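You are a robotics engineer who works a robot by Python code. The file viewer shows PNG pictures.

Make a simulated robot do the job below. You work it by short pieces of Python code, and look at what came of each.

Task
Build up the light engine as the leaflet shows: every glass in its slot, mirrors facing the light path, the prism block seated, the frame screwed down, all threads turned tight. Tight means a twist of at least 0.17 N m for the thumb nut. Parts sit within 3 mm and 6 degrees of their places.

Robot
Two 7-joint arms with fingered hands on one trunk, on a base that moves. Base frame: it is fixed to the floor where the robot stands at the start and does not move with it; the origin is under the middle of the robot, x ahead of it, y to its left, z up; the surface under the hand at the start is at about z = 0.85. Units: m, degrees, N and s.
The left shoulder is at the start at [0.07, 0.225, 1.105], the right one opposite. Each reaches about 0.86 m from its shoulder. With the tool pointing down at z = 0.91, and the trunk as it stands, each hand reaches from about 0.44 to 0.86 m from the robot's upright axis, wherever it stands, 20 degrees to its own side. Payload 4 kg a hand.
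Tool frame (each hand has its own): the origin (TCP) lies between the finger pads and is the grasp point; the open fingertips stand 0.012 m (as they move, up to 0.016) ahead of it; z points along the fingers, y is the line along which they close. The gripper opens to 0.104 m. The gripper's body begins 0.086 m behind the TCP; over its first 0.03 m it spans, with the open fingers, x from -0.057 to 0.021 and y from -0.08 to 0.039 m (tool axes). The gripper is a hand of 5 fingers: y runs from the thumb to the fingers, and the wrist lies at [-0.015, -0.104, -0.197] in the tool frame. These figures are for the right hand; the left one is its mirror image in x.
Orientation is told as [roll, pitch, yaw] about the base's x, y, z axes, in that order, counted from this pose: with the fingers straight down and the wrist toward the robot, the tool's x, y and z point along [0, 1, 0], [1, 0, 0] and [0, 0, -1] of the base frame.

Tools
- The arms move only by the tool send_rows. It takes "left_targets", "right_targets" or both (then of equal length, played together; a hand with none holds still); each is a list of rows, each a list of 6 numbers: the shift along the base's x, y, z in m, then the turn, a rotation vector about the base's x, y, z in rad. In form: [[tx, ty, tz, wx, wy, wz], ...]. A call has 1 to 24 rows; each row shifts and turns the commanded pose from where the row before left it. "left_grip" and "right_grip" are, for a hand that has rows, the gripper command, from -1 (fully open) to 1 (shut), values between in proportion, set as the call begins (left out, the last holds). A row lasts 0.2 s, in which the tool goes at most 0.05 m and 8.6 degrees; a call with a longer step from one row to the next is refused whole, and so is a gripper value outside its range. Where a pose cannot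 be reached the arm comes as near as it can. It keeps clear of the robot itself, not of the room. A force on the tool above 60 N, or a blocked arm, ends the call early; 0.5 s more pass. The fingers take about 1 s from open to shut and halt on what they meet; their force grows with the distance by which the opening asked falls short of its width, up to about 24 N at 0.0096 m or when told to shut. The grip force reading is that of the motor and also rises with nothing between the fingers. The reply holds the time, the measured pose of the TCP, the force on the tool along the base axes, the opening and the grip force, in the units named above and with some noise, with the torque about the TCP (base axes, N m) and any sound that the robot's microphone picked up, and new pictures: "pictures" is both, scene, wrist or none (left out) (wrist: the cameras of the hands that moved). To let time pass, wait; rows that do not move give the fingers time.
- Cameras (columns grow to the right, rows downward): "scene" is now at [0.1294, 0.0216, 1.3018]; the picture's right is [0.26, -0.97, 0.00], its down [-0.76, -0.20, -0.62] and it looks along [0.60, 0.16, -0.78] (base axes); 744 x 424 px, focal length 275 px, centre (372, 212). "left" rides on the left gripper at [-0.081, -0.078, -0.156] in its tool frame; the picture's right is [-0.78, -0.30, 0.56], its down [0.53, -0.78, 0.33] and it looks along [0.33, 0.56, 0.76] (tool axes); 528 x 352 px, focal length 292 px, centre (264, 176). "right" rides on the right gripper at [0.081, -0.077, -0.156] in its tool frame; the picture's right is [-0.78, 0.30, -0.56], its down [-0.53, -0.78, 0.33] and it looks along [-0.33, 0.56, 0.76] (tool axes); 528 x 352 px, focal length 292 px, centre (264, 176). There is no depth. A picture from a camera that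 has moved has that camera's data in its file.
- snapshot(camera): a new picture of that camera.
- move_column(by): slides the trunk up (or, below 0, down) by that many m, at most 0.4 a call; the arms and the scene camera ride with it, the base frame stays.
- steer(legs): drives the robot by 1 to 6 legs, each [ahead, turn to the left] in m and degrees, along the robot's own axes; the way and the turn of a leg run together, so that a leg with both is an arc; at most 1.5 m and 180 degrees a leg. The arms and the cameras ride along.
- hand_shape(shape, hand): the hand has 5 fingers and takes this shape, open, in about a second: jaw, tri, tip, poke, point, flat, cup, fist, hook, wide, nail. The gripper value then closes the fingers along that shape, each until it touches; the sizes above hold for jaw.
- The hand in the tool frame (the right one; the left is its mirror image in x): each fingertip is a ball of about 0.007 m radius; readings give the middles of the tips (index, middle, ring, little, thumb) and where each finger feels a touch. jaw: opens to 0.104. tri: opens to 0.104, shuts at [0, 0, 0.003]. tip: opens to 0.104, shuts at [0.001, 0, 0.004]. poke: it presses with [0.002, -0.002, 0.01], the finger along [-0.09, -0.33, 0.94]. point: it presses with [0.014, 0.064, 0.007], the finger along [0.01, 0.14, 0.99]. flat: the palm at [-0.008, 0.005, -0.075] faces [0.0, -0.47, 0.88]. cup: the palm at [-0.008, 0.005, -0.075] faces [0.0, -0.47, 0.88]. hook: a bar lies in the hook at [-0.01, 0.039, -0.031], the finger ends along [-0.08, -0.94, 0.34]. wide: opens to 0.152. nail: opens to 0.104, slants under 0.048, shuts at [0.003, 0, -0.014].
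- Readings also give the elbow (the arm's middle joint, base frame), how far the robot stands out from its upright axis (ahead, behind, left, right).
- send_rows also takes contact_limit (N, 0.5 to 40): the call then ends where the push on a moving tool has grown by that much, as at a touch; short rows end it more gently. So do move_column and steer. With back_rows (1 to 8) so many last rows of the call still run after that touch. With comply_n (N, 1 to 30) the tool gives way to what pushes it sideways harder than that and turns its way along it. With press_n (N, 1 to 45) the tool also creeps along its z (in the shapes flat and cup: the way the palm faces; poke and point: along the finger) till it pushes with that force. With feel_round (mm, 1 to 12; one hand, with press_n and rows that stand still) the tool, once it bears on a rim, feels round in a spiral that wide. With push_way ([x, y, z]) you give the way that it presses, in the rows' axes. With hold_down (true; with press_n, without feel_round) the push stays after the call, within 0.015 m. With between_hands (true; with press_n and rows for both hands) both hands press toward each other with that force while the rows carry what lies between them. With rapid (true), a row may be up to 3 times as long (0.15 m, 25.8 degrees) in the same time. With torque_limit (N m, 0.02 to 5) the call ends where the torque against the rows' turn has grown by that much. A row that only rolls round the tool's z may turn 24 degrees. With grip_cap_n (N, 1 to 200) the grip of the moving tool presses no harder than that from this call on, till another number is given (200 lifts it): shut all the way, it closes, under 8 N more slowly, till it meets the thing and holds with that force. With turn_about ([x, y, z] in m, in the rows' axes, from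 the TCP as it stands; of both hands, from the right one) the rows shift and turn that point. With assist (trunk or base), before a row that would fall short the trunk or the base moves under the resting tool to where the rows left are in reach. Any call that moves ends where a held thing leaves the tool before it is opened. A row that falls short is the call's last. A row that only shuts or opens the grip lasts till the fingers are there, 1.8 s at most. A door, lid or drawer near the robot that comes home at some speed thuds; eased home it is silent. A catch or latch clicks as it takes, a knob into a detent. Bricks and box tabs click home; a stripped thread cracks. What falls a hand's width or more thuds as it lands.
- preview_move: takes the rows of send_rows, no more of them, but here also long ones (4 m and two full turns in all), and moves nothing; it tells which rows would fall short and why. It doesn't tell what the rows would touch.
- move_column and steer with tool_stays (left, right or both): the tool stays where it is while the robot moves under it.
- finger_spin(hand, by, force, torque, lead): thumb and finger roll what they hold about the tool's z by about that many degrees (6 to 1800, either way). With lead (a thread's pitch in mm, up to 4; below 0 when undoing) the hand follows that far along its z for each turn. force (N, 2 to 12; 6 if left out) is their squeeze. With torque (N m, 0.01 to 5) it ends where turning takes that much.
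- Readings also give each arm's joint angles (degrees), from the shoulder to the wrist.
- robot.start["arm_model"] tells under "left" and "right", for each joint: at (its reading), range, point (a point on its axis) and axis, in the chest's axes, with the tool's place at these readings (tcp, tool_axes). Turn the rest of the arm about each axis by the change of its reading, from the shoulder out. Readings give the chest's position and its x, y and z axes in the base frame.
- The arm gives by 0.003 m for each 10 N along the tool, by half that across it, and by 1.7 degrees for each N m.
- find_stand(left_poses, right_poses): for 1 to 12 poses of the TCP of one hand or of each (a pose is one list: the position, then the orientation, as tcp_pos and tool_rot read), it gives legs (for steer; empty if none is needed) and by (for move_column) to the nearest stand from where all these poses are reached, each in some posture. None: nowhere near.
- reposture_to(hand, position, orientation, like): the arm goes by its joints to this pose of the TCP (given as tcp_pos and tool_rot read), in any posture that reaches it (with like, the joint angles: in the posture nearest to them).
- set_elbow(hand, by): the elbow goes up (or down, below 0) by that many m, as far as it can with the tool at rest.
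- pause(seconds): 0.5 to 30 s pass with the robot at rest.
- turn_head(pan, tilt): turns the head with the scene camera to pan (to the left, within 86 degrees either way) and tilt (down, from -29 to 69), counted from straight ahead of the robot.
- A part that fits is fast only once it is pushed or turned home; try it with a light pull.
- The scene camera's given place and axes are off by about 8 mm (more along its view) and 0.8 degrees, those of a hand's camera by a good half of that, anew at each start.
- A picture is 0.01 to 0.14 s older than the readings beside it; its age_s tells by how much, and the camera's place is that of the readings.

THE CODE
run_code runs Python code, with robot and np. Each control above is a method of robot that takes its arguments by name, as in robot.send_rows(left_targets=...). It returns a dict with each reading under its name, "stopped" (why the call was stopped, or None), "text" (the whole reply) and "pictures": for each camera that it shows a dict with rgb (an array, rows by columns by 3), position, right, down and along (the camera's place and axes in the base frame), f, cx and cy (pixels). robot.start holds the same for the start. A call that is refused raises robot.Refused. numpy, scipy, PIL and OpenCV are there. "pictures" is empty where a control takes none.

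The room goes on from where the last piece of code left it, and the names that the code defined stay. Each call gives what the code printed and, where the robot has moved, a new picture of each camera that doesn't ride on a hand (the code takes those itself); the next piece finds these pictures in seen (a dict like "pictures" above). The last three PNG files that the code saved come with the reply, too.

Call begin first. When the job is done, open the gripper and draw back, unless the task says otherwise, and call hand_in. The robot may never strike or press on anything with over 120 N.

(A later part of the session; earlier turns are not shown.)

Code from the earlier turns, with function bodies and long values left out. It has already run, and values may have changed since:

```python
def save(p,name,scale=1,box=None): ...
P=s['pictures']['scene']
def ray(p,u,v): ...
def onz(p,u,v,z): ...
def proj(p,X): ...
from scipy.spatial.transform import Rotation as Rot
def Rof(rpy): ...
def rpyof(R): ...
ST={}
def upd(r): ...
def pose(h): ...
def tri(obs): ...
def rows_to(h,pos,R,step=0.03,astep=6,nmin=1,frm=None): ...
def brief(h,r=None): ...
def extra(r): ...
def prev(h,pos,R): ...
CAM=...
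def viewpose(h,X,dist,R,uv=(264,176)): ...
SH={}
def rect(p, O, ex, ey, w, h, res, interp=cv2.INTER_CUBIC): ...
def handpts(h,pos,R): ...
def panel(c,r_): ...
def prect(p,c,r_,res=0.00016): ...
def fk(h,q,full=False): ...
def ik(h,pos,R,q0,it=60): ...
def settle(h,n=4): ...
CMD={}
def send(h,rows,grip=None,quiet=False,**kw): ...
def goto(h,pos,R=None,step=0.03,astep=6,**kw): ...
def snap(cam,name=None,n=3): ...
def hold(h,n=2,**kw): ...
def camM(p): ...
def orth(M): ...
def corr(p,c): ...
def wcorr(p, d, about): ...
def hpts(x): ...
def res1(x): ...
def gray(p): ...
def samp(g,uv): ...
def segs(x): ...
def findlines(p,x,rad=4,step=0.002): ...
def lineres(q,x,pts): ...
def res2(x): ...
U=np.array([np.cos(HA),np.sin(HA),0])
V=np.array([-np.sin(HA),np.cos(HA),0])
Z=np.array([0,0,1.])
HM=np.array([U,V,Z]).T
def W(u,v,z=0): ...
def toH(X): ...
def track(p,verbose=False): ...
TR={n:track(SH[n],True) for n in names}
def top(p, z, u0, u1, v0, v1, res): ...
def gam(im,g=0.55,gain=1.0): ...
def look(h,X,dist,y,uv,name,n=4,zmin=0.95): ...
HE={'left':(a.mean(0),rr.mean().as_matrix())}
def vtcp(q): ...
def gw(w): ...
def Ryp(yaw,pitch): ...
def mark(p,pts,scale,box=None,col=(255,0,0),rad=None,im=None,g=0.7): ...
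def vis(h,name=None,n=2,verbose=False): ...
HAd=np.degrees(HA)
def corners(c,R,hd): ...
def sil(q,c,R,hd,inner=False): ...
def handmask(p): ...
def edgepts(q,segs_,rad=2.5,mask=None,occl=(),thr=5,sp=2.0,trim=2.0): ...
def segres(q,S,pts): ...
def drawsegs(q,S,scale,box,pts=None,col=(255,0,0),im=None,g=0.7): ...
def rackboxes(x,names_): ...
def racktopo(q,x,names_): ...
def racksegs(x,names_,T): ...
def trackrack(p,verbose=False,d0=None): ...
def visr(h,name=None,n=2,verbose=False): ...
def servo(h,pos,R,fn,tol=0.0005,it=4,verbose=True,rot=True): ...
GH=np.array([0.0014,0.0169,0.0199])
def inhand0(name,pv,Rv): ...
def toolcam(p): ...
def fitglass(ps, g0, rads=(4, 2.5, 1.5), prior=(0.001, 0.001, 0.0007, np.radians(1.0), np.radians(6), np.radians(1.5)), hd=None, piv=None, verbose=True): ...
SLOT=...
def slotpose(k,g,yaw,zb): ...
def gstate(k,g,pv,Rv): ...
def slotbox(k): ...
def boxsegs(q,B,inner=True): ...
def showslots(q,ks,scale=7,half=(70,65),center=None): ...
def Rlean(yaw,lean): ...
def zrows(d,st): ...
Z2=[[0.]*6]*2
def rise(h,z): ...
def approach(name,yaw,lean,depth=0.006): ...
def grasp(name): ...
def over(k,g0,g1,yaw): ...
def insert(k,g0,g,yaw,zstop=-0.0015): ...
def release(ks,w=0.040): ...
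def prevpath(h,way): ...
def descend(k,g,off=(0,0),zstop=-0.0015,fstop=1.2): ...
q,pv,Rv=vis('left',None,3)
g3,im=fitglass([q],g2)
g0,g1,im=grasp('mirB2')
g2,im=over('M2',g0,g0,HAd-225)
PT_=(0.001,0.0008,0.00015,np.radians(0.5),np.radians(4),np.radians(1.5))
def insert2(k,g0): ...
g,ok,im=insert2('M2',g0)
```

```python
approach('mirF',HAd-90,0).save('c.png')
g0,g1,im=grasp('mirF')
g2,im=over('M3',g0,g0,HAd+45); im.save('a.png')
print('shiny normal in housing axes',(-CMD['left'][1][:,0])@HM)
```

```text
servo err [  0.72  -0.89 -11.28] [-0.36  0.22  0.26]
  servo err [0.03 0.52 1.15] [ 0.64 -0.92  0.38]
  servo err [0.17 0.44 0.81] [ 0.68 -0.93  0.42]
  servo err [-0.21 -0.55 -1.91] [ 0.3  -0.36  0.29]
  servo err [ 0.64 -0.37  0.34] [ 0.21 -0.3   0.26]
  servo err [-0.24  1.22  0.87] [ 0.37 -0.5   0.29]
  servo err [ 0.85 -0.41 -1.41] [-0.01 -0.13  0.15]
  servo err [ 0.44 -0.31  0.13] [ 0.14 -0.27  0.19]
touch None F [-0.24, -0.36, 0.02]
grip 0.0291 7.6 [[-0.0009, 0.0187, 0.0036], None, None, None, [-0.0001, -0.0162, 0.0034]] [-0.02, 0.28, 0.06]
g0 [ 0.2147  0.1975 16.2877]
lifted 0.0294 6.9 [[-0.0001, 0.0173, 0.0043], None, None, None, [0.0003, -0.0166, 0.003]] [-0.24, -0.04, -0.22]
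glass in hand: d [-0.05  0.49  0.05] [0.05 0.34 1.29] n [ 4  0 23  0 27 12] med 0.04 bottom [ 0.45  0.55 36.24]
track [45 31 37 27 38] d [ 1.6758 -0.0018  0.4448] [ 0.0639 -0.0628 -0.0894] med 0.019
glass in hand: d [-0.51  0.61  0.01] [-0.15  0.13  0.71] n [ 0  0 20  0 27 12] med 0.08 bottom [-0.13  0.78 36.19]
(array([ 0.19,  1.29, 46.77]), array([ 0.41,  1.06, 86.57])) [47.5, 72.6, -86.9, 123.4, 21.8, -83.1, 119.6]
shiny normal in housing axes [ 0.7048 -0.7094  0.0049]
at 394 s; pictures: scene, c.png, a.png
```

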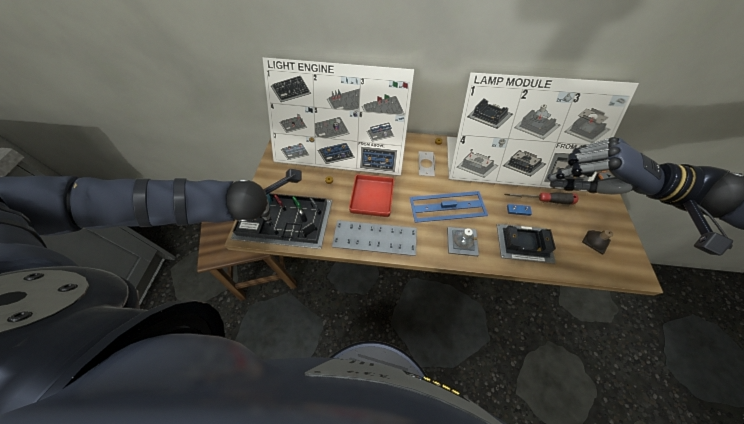

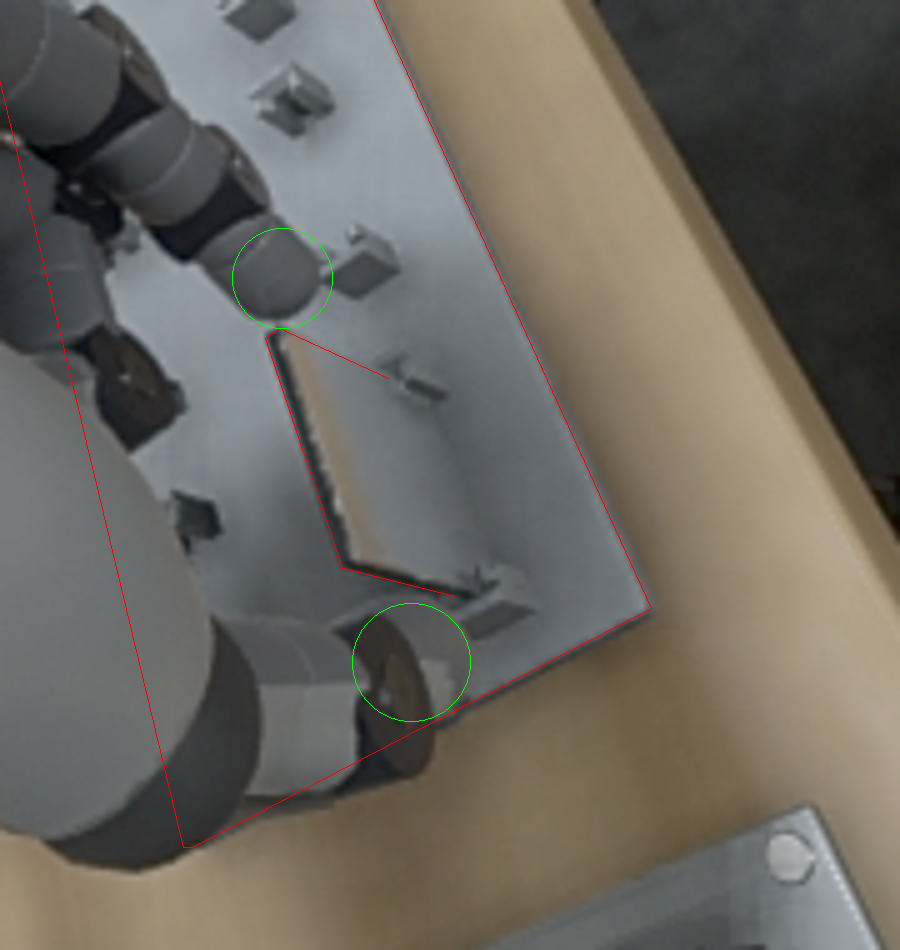

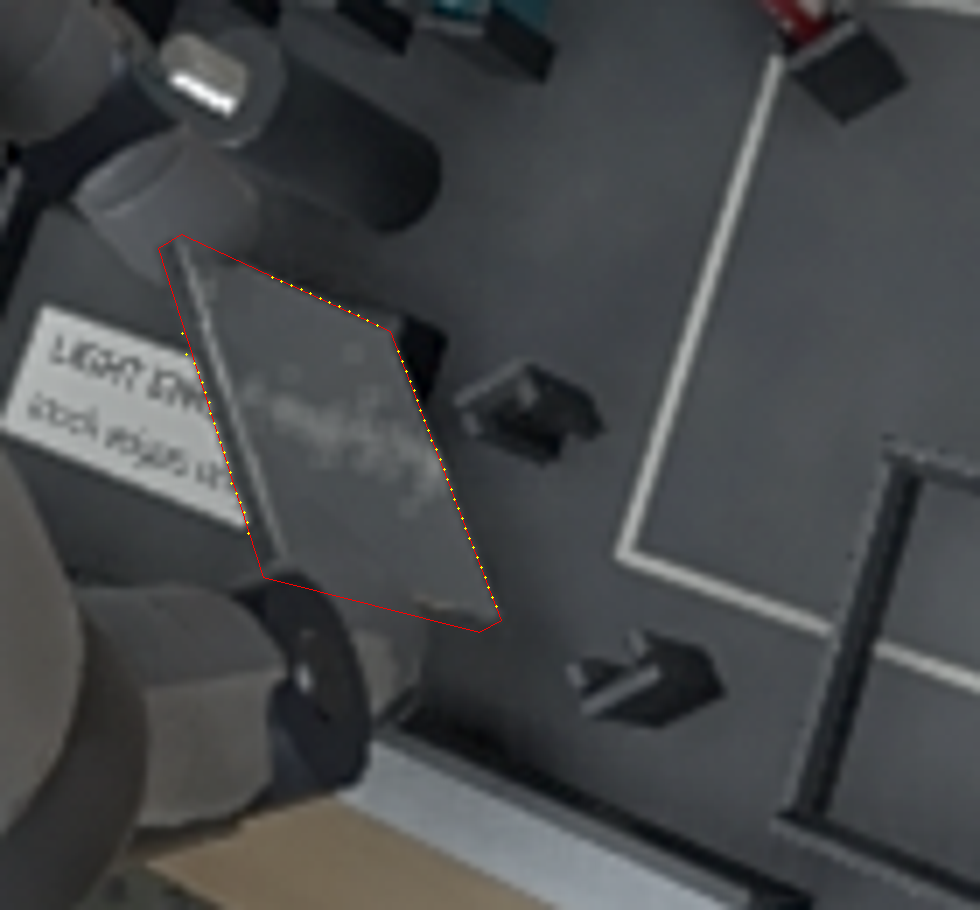

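```python
g,ok,im=insert2('M3',g0); im.save('a.png'); print(ok)
if ok: release(['M3'],0.039).save('b.png')
```

```text
glass in hand: d [-0.5   0.68  0.  ] [-0.05  0.1   0.58] n [ 0  0 21  0 27 12] med 0.07 bottom [-0.14  0.79 36.19]
glass in hand: d [-0.39  0.94  0.  ] [-0.01 -0.06  0.36] n [ 1  0 17  0 27 12] med 0.09 bottom [-0.11  1.03 36.19]
yaw of glass 44.36187844445382
start [ 0.13 -0.16 21.36] [ 0.21 -0.3  61.16]
[-0.28 -0.72 19.31] [-0.2  -0.84] [-0.01 -0.11  0.15] 0.0271
[-1.01  0.15 17.15] [-0.93  0.02] [ 0.27  0.18 -0.15] 0.0271
[-0.81  0.12 14.93] [-0.74 -0.02] [ 0.26  0.16 -0.12] 0.0271
[ 0.15  0.27 13.06] [0.22 0.14] [-0.25  0.06 -0.28] 0.0271
[ 0.35  0.36 10.83] [0.43 0.22] [ 0.    0.23 -0.12] 0.0271
[0.39 0.26 7.07] [0.47 0.12] [ 0.25 -0.04 -0.2 ] 0.0271
[ 0.44 -0.3   3.1 ] [ 0.52 -0.45] [-0.62  0.19 -0.03] 0.0269
[ 0.44 -0.19  0.81] [ 0.52 -0.33] [-0.22  0.01 -0.39] 0.0269
[-0.15  0.48  0.68] [-0.07  0.35] [-0.18 -0.11  0.26] 0.0269
[-0.14  0.51 -0.24] [-0.06  0.37] [-0.29 -0.04  0.85] 0.0269
[ 0.32 -0.35 -0.89] [ 0.38 -0.51] [-0.19  0.58  2.42] 0.0269
touch [[-0.0003, 0.0177, 0.0039], None, None, None, [-0.0002, -0.0162, 0.0035]]
True
open 0.0378 None [0.1, 0.07, 0.58]
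at 412 s; pictures: scene, fit.png, a.png, b.png
```

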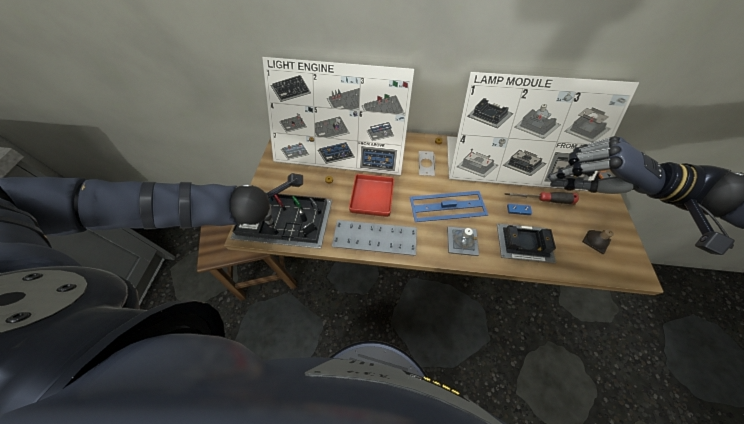

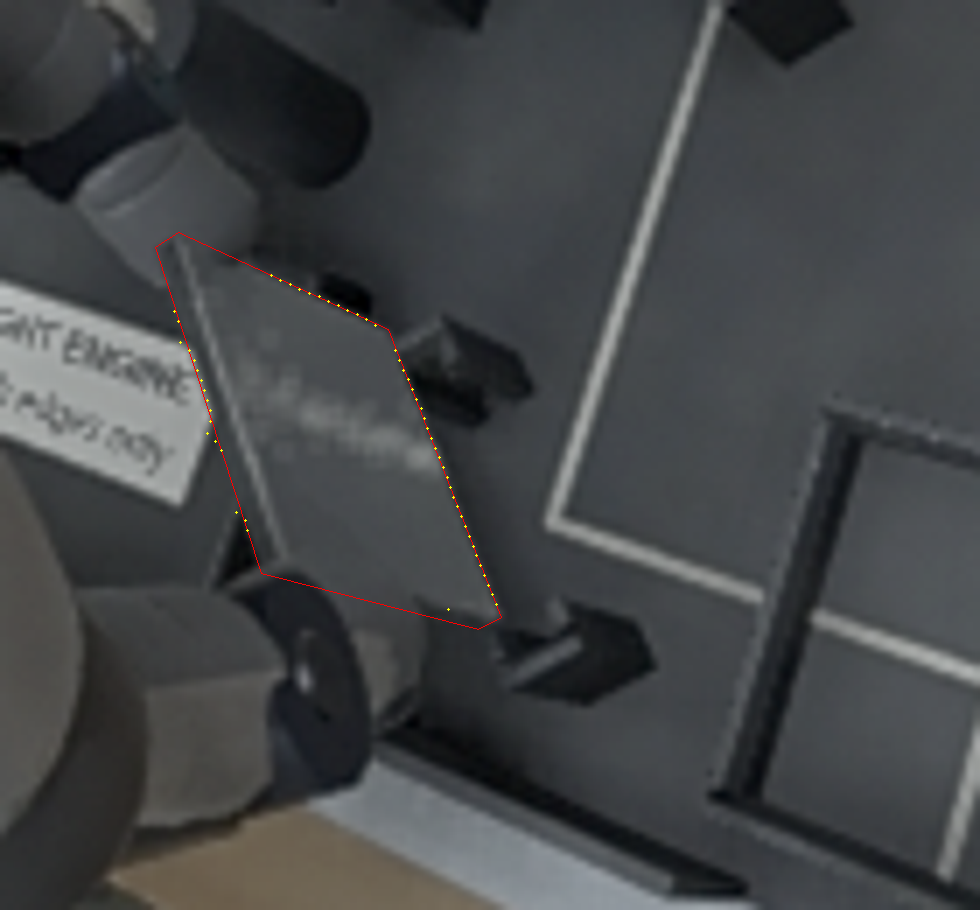

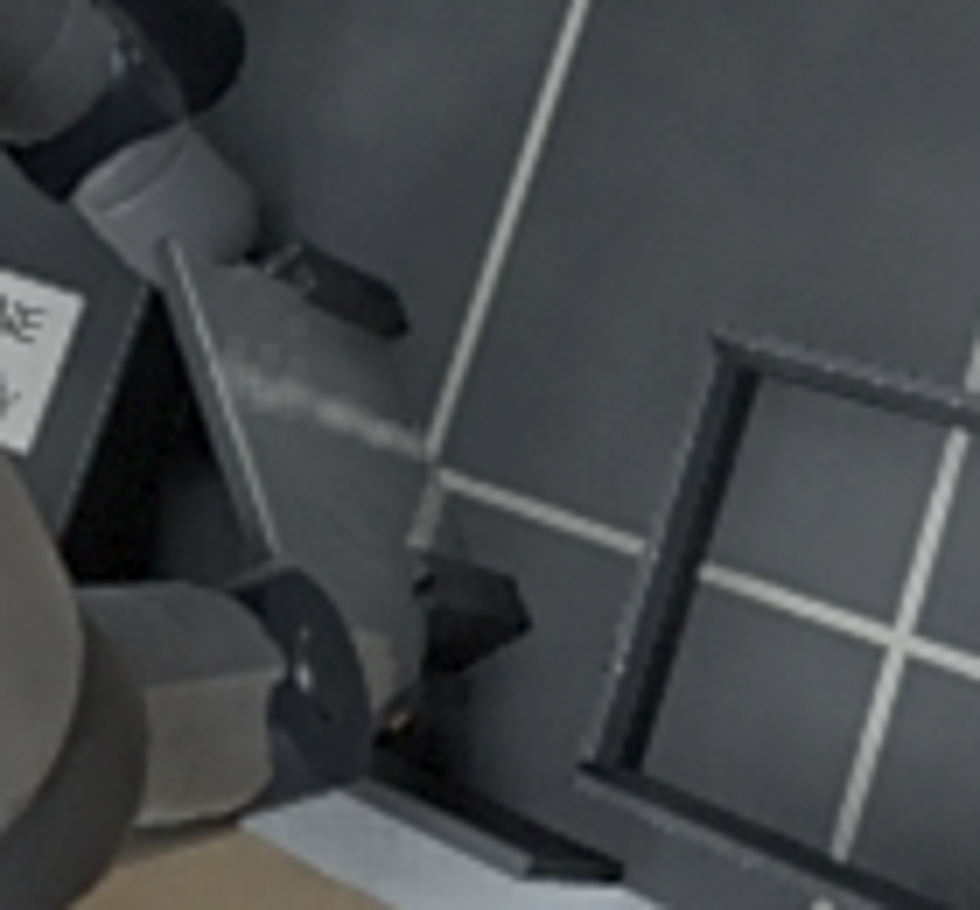

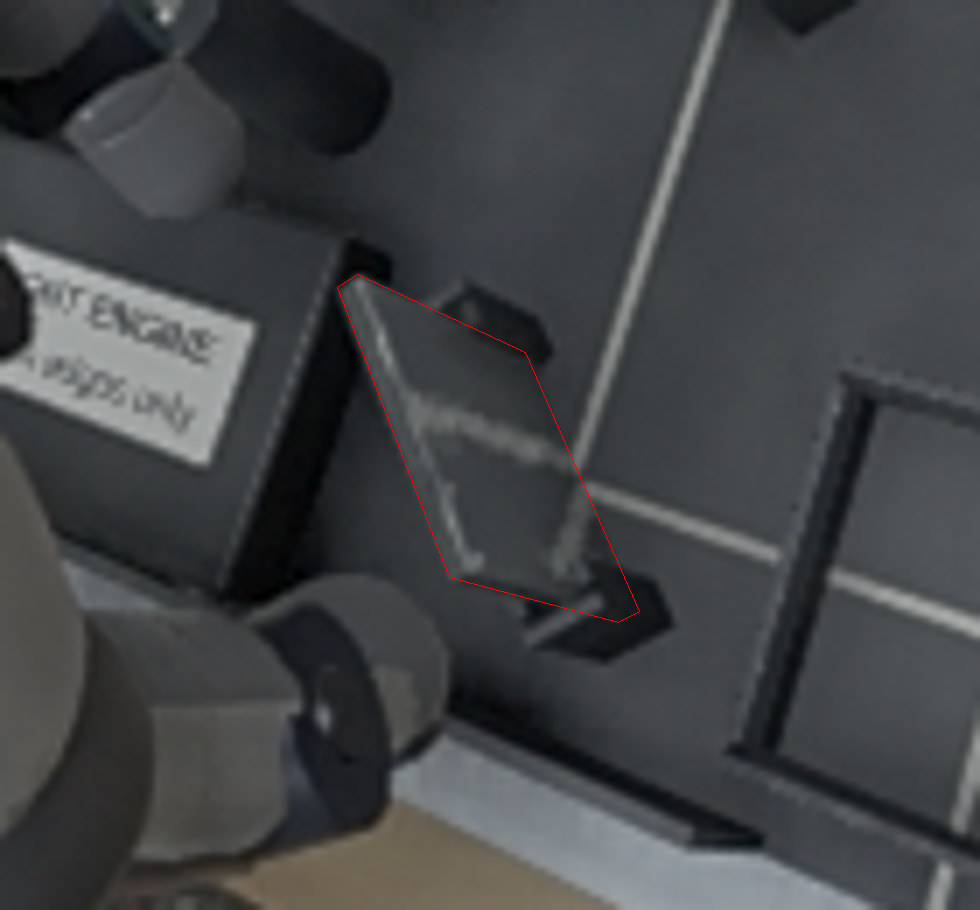

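```python
rise('left',0.13)
p=look('left',W(0.04,0.03,0.02),0.29,-50,(400,190),'O1'); q=track(p,True)
drawsegs(q,sum([boxsegs(q,slotbox(k),False) for k in SLOT],[]),4,(270,20,528,352)).save('a.png')
r=upd(robot.turn_head(pan=-35,tilt=55)); p=snap('scene','SR'); save(gam(p['rgb'],0.6),'b.png',2)
r=upd(robot.turn_head(pan=-70,tilt=62)); p=snap('scene','SR2'); save(gam(p['rgb'],0.6),'c.png',2)
```

```text
track [29 23 35 16 29] d [-0.4651 -0.0796 -0.153 ] [ 0.0673 -0.0255 -0.0199] med 0.022
at 420 s; pictures: scene, a.png, b.png, c.png
```

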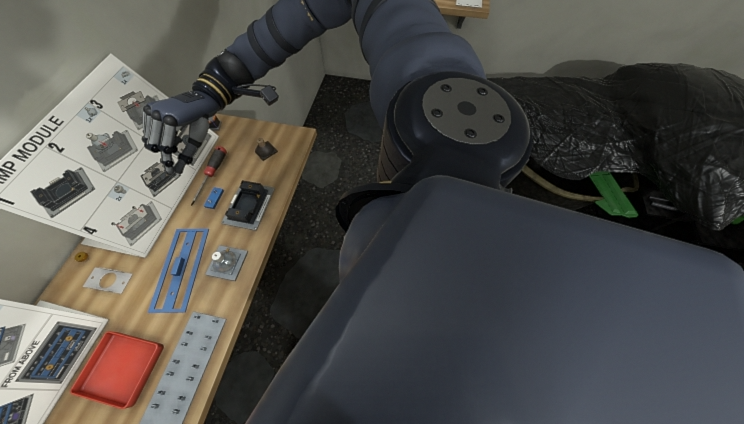

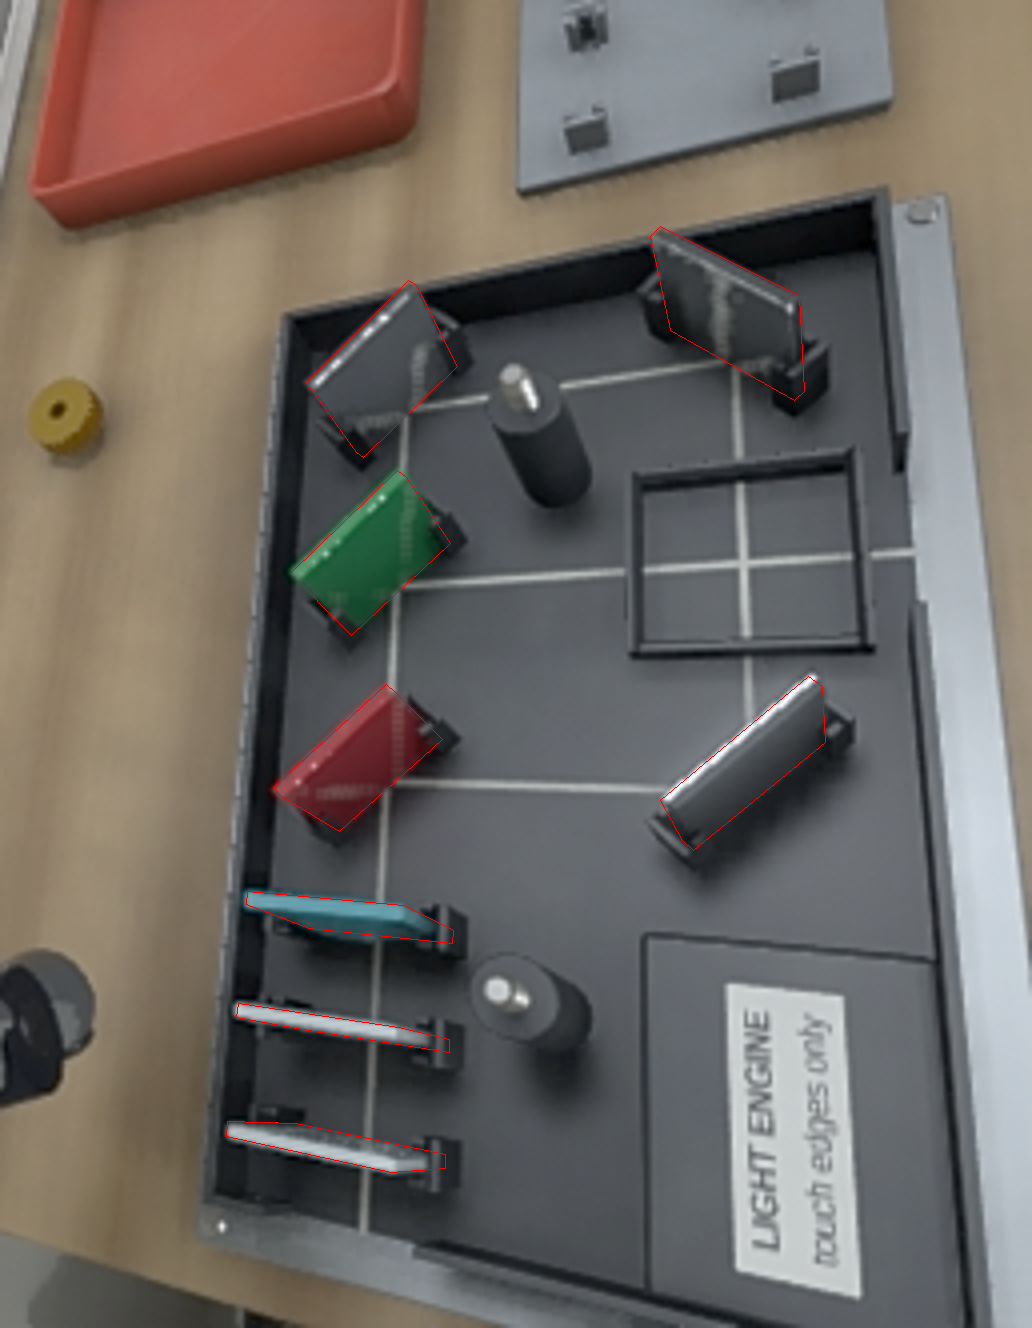

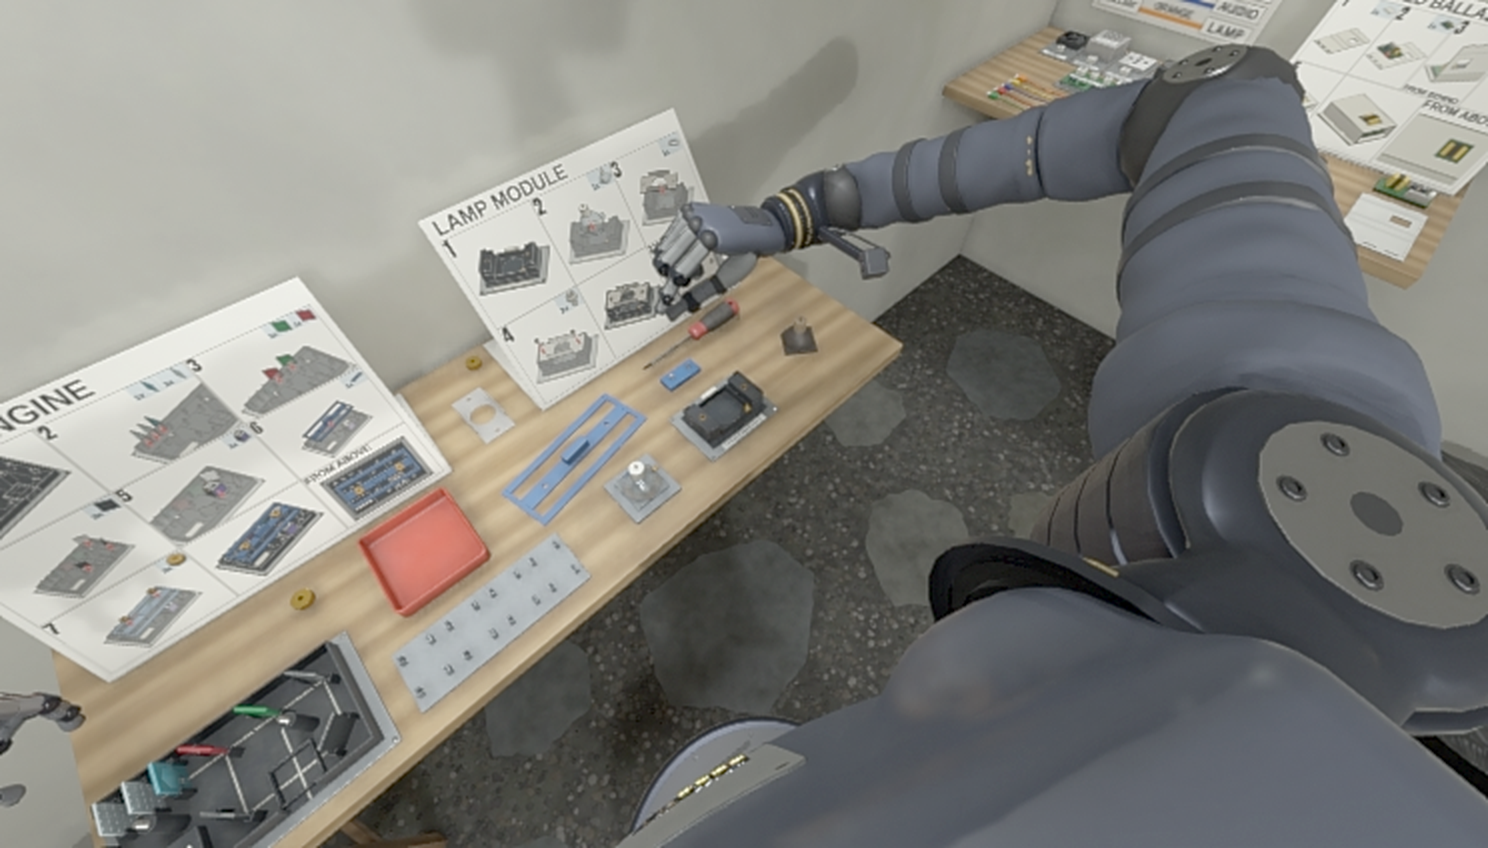

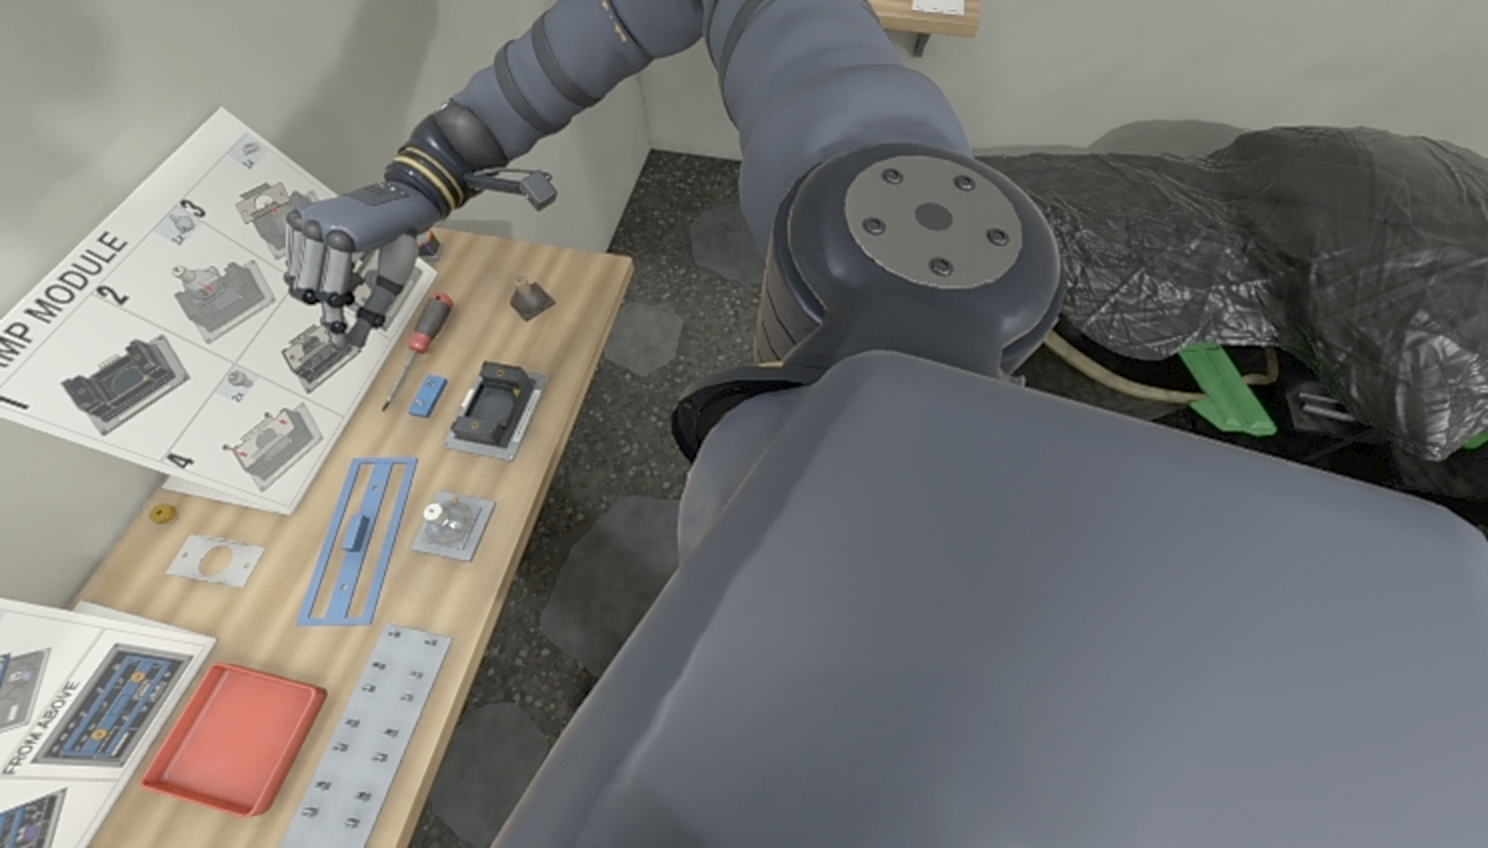

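```python
a,b=SH['SR'],SH['SR2']
LL={}
LL['TR']=tri([(P,732,26),(a,674/2,109/2),(b,221/2,107/2)]); LL['BR']=tri([(P,420+960/4,100+325/4),(b,437/2,268/2)]); LL['BL']=tri([(P,420+201/4,100+270/4),(a,543/2,408/2),(b,290/2,514/2)])
for k,v in LL.items(): print(k,v)
print('TL',tri([(a,419/2,221/2),(SH['R3'],0,0)])[0] if False else '')
print('prism',tri([(P,420+1055/4,100+245/4),(b,428/2,238/2)]), 'corner',onz(b,633/2,258/2,0.85),onz(a,902/2,348/2,0.85))
print('nut2',tri([(TR['R1'],434/2.5,257/2.5),(a,474/2,362/2),(b,163/2,513/2),(P,452,124)]))
print('floor', onz(b,1045/2,335/2,0.3),onz(b,1240/2,420/2,0.3),onz(b,650/2,150/2,0.0),onz(a,960/2,255/2,0), onz(b,975/2,35/2,0.85),onz(a,945/2,92/2,0.85))
print('base front',onz(a,640/2,830/2,0.2),onz(a,740/2,720/2,0.2))
print('tub',tri([(SH['H-126'],372/2.5,132/2.5),(SH['R4'],347/2.5,224/2.5)]))
prevpath('right',[([0.52,-0.45,1.12],[0,0,10]),([0.60,-0.56,1.05],[0,-10,20])]);
```

```text
TR (array([ 0.8727, -0.475 ,  1.1146]), [array([1.4, 1.5]), array([-0.7,  0.5]), array([-1.4, -1.1])])
BR (array([ 0.7478, -0.5169,  0.8364]), [array([0.9, 2. ]), array([-1.6, -0.3])])
BL (array([ 0.6673, -0.0811,  0.8473]), [array([1.2, 1.8]), array([-0.4,  1.1]), array([-2.8, -0.7])])
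TL 
prism (array([ 0.7548, -0.532 ,  0.888 ]), [array([2.8, 4.7]), array([-4.1, -0.6])]) corner [ 0.4317 -0.6404  0.85  ] [ 0.4361 -0.6354  0.85  ]
nut2 (array([ 0.8116, -0.0243,  0.8598]), [array([-0.7, -0.7]), array([-1.,  1.]), array([-4.2, -0.3]), array([1.7, 3. ])])
floor [-0.4426 -1.2324  0.3   ] [-0.9373 -1.1261  0.3   ] [ 1.1394 -1.9495  0.    ] [ 1.1432 -1.9571  0.    ] [-0.0017 -1.5222  0.85  ] [ 1.0377 -1.3849  0.85  ]
base front [0.1548 0.1414 0.2   ] [ 0.1989 -0.129   0.2   ]
tub (array([-0.0251, -1.6579,  0.318 ]), [array([-0.2, -0.3]), array([0.2, 0.4])])
5 right hand would fall short: row 1, 2, 3, 4, 5 (row 1: joint 3, 5 at its end (1 is at the shoulder); short by 0.007 m and 2.0 degrees; another posture of the arm reaches the last pose; with assist the robot looks for a place from which the rows are in reach)
right fingertips at the last pose, as now bent (base frame): [[0.607, -0.555, 1.048], [0.591, -0.571, 1.096], [0.592, -0.588, 1.104], [0.594, -0.599, 1.11], [0.591, -0.561, 1.046]]
at 420 s; pictures: scene
```

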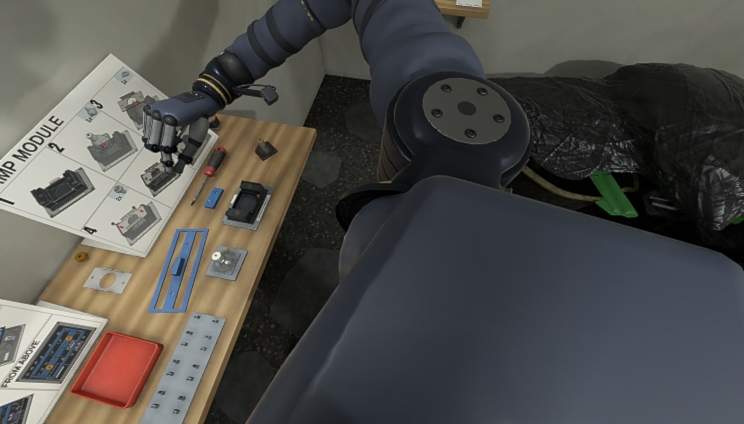

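```python
def sync(): 
    CMD['left']=pose('left'); CMD['right']=pose('right')
r=goto('left',CMD['left'][0]+[0,0,0.12],quiet=True)
r=goto('left',[0.36,0.27,1.17],[0,0,-20],grip=gw(0.02))
r=upd(robot.reposture_to(hand='right',position=[0.36,-0.27,1.17],orientation=[0,0,20],like=ST['left_joint angles'])); extra(r); sync()
print(ST['left_joint angles'],ST['right_joint angles'],ST['stands out'])
r=upd(robot.turn_head(pan=0,tilt=55))
```

```text
| left joints allow a turn about the tool's z of: [210.0, -120.0]
left t=423.6 p=[0.3607 0.2688 1.1707] rot=[0.3, 0.0, -20.1] F=[-0.7, 1.2, 0.9] T=[0.04, 0.0, -0.02] w=0.0179 gf=0.0
[67.2, 85.3, -62.7, 138.6, 70.7, -63.9, 37.1] [70.2, 85.8, -66.0, 138.6, 71.1, -63.2, 37.0] [0.458, 0.27, 0.621, 0.621]
at 431 s; pictures: scene
```

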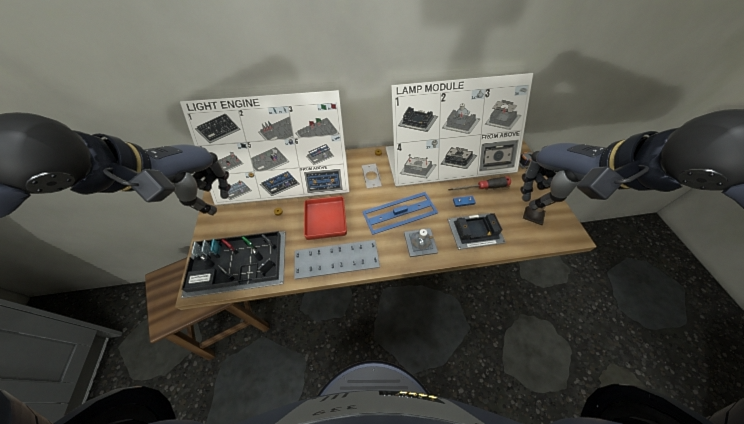

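```python
def base():
    c=ST['chest position']; ax=np.array(ST['chest axes']); return np.array([c[0],c[1]]),np.degrees(np.arctan2(ax[0][1],ax[0][0]))
def wrap(a): return (a+180)%360-180
def drive(xy,head,back=False):
    p,h=base(); d=np.array(xy)-p; a=np.degrees(np.arctan2(d[1],d[0])); L=float(np.linalg.norm(d))
    if back: a=wrap(a+180); L=-L
    legs=[[0,float(wrap(a-h))],[L,0]]
    r=upd(robot.steer(legs=legs)); extra(r); print(legs,r['stopped'],base())
    if not r['stopped']:
        r=upd(robot.steer(legs=[[0,float(wrap(head-base()[1]))]])); extra(r); print(r['stopped'],base(),toH(np.r_[base()[0],0])[:2])
    sync(); return r
assert ST['stands out'][0]<0.56 and ST['right_tcp_pos'][2]>1.15
r=drive([0.09,-0.37],HAd)
```

```text
[[0, -69.33845085735923], [0.39598561842572005, 0]] None (array([ 0.0934, -0.3701]), np.float64(-69.0402386402215))
None (array([ 0.0925, -0.3735]), np.float64(7.209585179269125)) [-0.362  -0.6597]
at 441 s; pictures: scene
```

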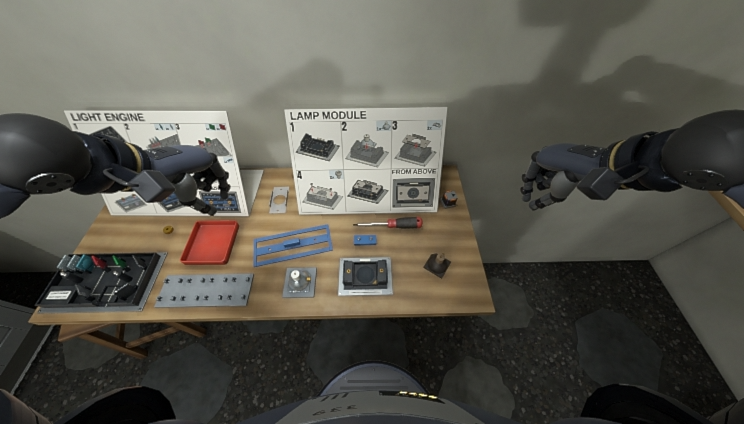

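```python
c=seen['scene']; SH['SC']=dict(c,cam='scene')
PR,res=tri([(P,420+1055/4,100+245/4),(c,451,195),(SH['SR2'],428/2,238/2)]); print(PR,res,toH(PR))
for nm,o in dict(TR=[(P,732,26),(SH['SR'],674/2,109/2),(c,447,107)],BR=[(P,420+960/4,100+325/4),(c,436,212)],TL=[(SH['SR'],419/2,221/2),(c,285,109)],BL=[(P,420+201/4,100+270/4),(c,298,214)]).items():
    X,res=tri(o); print(nm,X,toH(X),np.abs(res).max())
R=Rof([0,0,HAd]); T=viewpose('right',PR,0.30,R,(170,150)); print(T,toH(T))
prevpath('right',[(T,R)])
```

```text
[ 0.7606 -0.5322  0.888 ] [array([1.8, 3. ]), array([0.9, 2.6]), array([-5.6, -1.1])] [ 0.2772 -0.9108  0.0279]
TR [ 0.869  -0.4712  1.118 ] [ 0.3931 -0.8656  0.258 ] 2.0
BR [ 0.721  -0.4889  0.8609] [ 0.2441 -0.8623  0.0009] 0.2
TL [ 0.8051 -0.0589  1.1194] [ 0.3878 -0.4484  0.2594] 0.7
BL [ 0.6611 -0.0752  0.8584] [ 0.243  -0.4443 -0.0017] 0.4
[ 0.697  -0.614   0.9908] [ 0.2027 -0.9828  0.1308]
3 every row is in reach
right fingertips at the last pose, as now bent (base frame): [[0.705, -0.611, 0.987], [0.694, -0.623, 1.038], [0.694, -0.639, 1.047], [0.694, -0.65, 1.053], [0.688, -0.614, 0.988]]
at 441 s; pictures: scene
```

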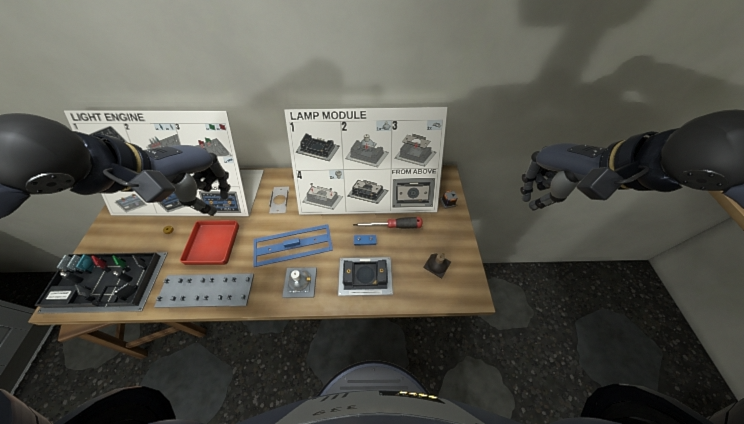

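```python
a=np.array([np.array(r_['position']) for r_ in [SH['S1']]])
HE['right']=(HE['left'][0]*[-1,1,1], np.diag([-1,1,1])@HE['left'][1]@np.diag([-1,1,1]))
print(HE['right'],CAM['right'])
for i,(y,d,uv) in enumerate([(HAd,0.26,(150,180)),(HAd+45,0.26,(150,180)),(HAd+90,0.26,(130,220))]):
    R=Rof([0,0,y]); T=viewpose('right',PR,d,R,uv); print(toH(T),toH(T+R@CAM['right']['p']))
    assert toH(T)[1]<-0.93 and toH(T)[0]<0.36 and T[2]>0.94
    goto('right',T,R,quiet=True); hold('right'); p=snap('right',f'PR{i}',4); save(gam(p['rgb'],0.7),f'p{i}.png',2.5)
    print(p['R'].T@(p['position']-p['tcp']),np.degrees(Rot.from_matrix(orth(p['R'].T@camM(p))@HE['right'][1].T).as_rotvec()))
```

```text
(array([ 0.0807, -0.0775, -0.1572]), array([[-0.7759, -0.5351, -0.3342],
       [ 0.2963, -0.7767,  0.5558],
       [-0.557 ,  0.3322,  0.7612]])) {'p': array([ 0.081, -0.077, -0.156]), 'r': array([-0.78,  0.3 , -0.56]), 'd': array([-0.53, -0.78,  0.33]), 'a': array([-0.33,  0.56,  0.76])}
[ 0.2496 -0.9839  0.1098] [ 0.1726 -0.9029  0.2658]
[ 0.0827 -0.0785 -0.1573] [ 0.014   0.149  -0.0502]
[ 0.3093 -0.982   0.1098] [ 0.1976 -0.9791  0.2658]
[ 0.0839 -0.0775 -0.1577] [-0.0248 -0.1378 -0.0258]
[ 0.346  -0.9051  0.1217] [ 0.265  -0.9821  0.2777]
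Traceback (most recent call last):
  File "code58", line 7, in <module>
    assert toH(T)[1]<-0.93 and toH(T)[0]<0.36 and T[2]>0.94
           ^^^^^^^^^^^^^^^^^^^^^^^^^^^^^^^^^^^^^^^^^^^^^^^^
AssertionError
at 447 s; pictures: scene, p0.png, p1.png
```

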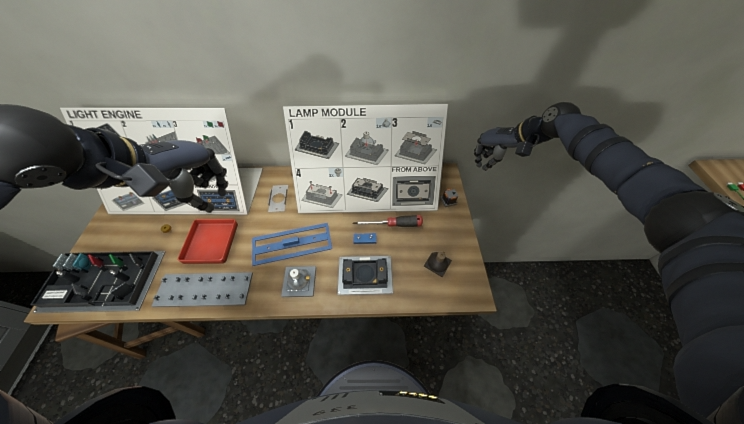

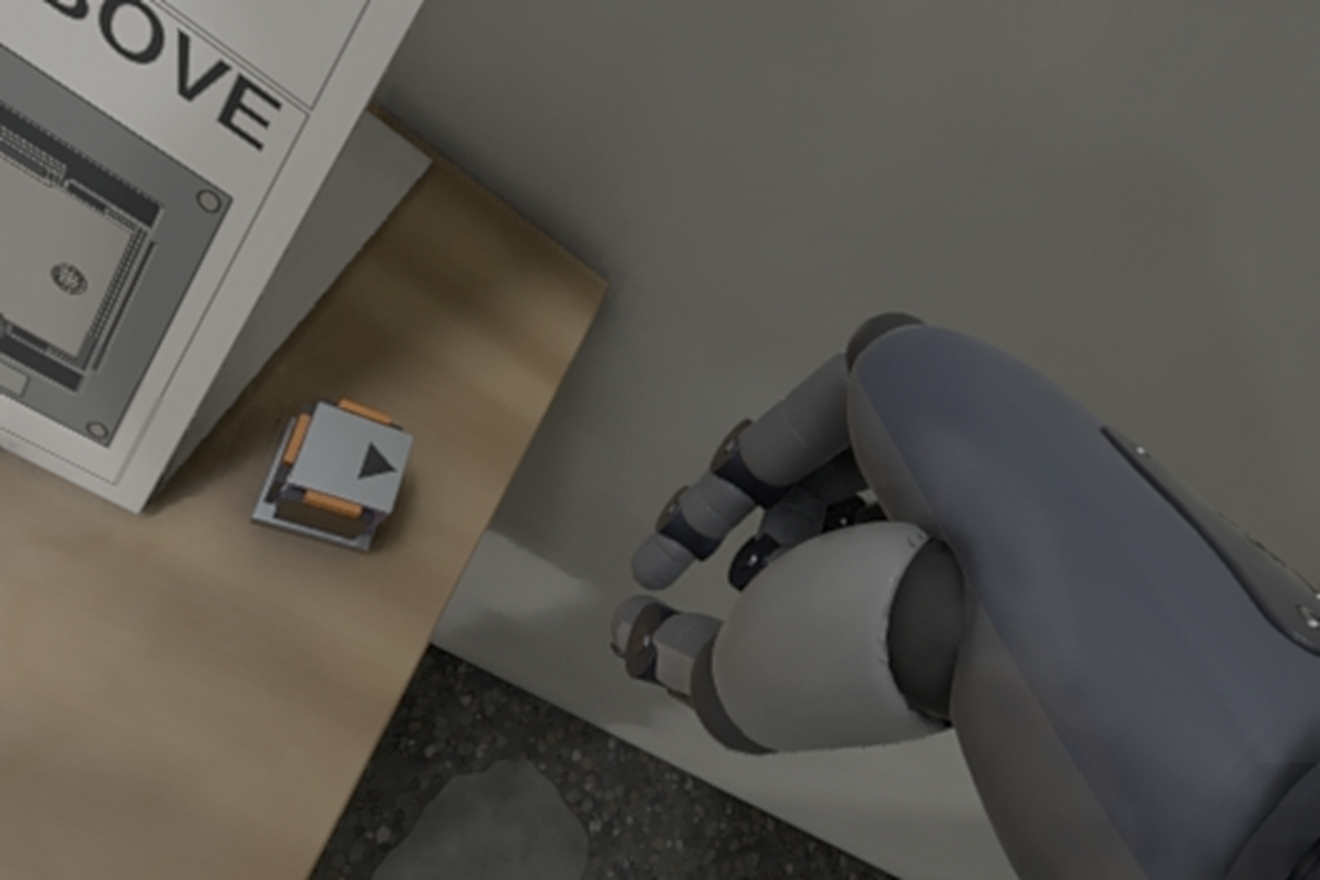

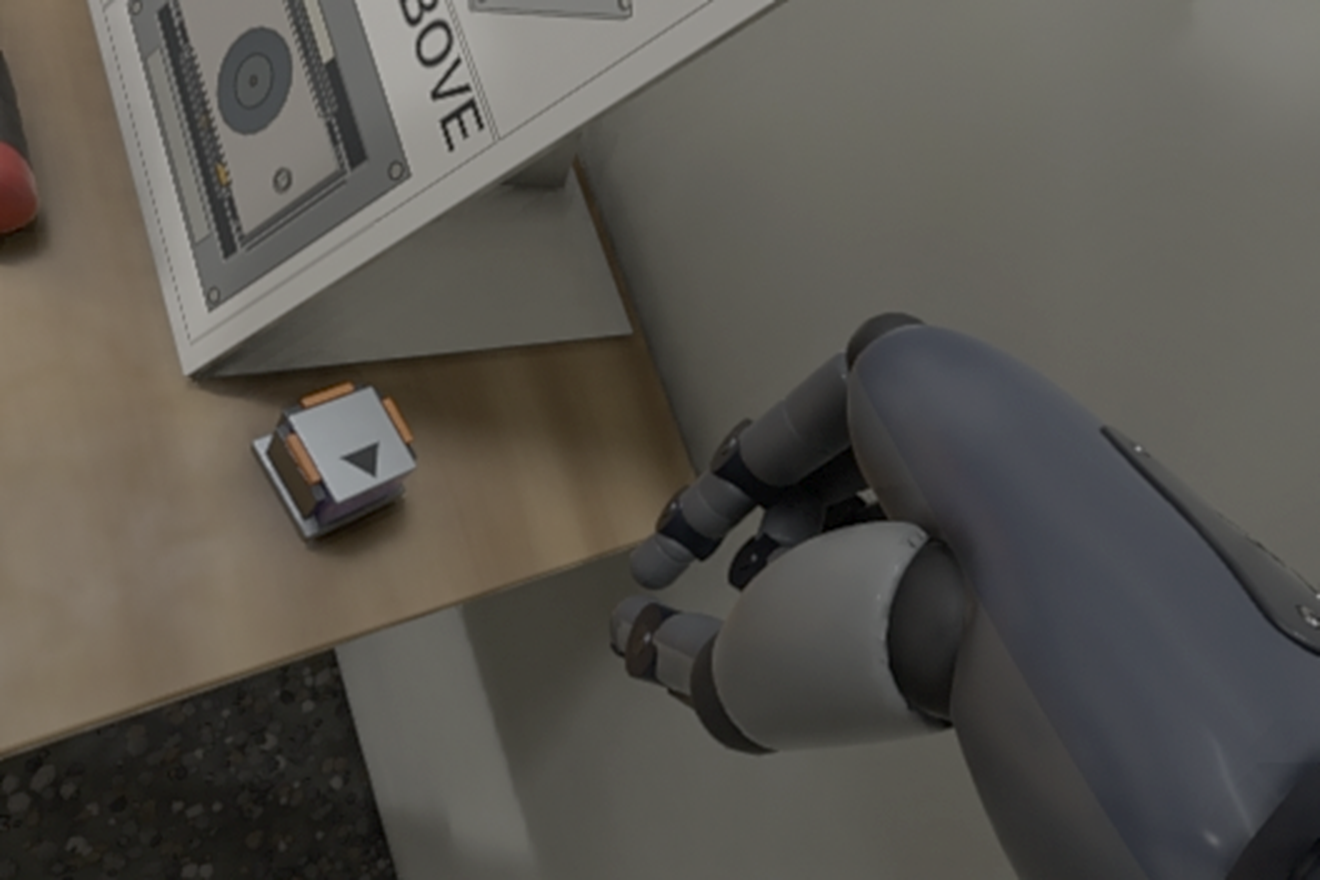

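```python
pp=dict(A=[(320,402),(371,386)],B=[(413,435),(416,466)],C=[(391,512),(339,503)],D=[(288,483),(285,417)],bD=[(251,515),(252,441)],bC=[(369,544),(305,536)],leaf=[(141,513),(186,376)],foot=[(433,163),(631,334)],tab=[(608,286),(702,479)])
PP={}
for k,o in pp.items():
    X,res=tri([(SH[f'PR{i}'],u/2.5,v/2.5) for i,(u,v) in enumerate(o)]); PP[k]=X; print(k,(toH(X)*1000).round(1),np.abs(res).max())
PC=np.mean([PP[k] for k in 'ABCD'],0); ar=(PP['B']+PP['C']-PP['A']-PP['D'])/2; print(toH(PC),np.linalg.norm(ar),np.degrees(np.arctan2(ar@V,ar@U)))
R=Ryp(HAd+50,-30); T=viewpose('right',PC-[0,0,0.02],0.24,R,(130,200)); print(toH(T),toH(T+R@CAM['right']['p']))
prevpath('right',[(T,R)]);
```

```text
A [ 284.2 -885.2   21.4] 1.1
B [ 291.9 -916.2   20. ] 0.8
C [ 263.7 -923.4   19.9] 1.2
D [ 255.1 -891.8   20.8] 0.9
bD [ 250.5 -887.2  -13.3] 0.8
bC [ 258.7 -925.7   -8.8] 0.1
leaf [ 235.4 -860.3  -13. ] 1.3
foot [ 434.8 -860.8  -15. ] 0.7
tab [ 395.7 -950.7   36.6] 3.8
[ 0.2737 -0.9042  0.0205] 0.03234518639636085 -75.34749906300692
[ 0.3099 -0.9818  0.0615] [ 0.1548 -1.0406  0.1581]
2 every row is in reach
right fingertips at the last pose, as now bent (base frame): [[0.807, -0.589, 0.922], [0.796, -0.625, 0.961], [0.806, -0.639, 0.967], [0.813, -0.648, 0.972], [0.8, -0.603, 0.915]]
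at 447 s; pictures: scene
```

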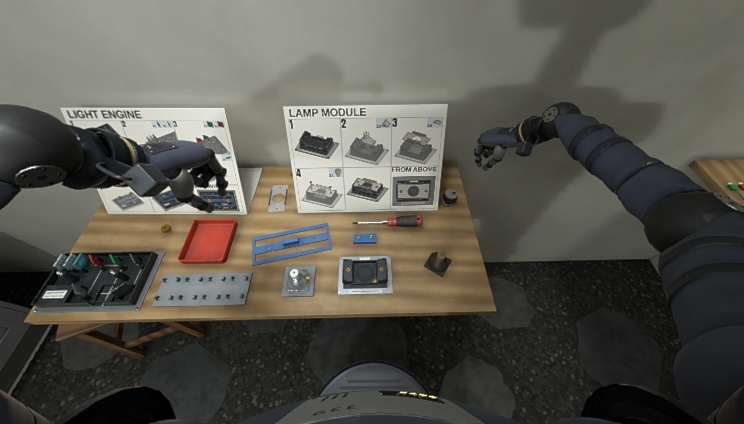

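```python
for i,(R,d,uv) in enumerate([(Ryp(HAd+50,-30),0.24,(130,200)),(Ryp(HAd+15,-30),0.25,(130,200)),(Ryp(HAd+75,8),0.26,(200,150))]):
    T=viewpose('right',PC-[0,0,0.01],d,R,uv); print(toH(T),toH(T+R@CAM['right']['p']))
    assert toH(T)[1]<-0.935 and toH(T)[0]<0.36 and T[2]>0.90
    goto('right',T,R,quiet=True); hold('right'); p=snap('right',f'PR{i+2}',4); save(gam(p['rgb'],0.7),f'p{i}.png',2.5)
```

```text
[ 0.3099 -0.9818  0.0715] [ 0.1548 -1.0406  0.1681]
[ 0.2515 -0.9903  0.0781] [ 0.0908 -0.9495  0.1747]
[ 0.31   -0.9724  0.0787] [ 0.2177 -1.0041  0.2439]
at 455 s; pictures: scene, p0.png, p1.png, p2.png
```

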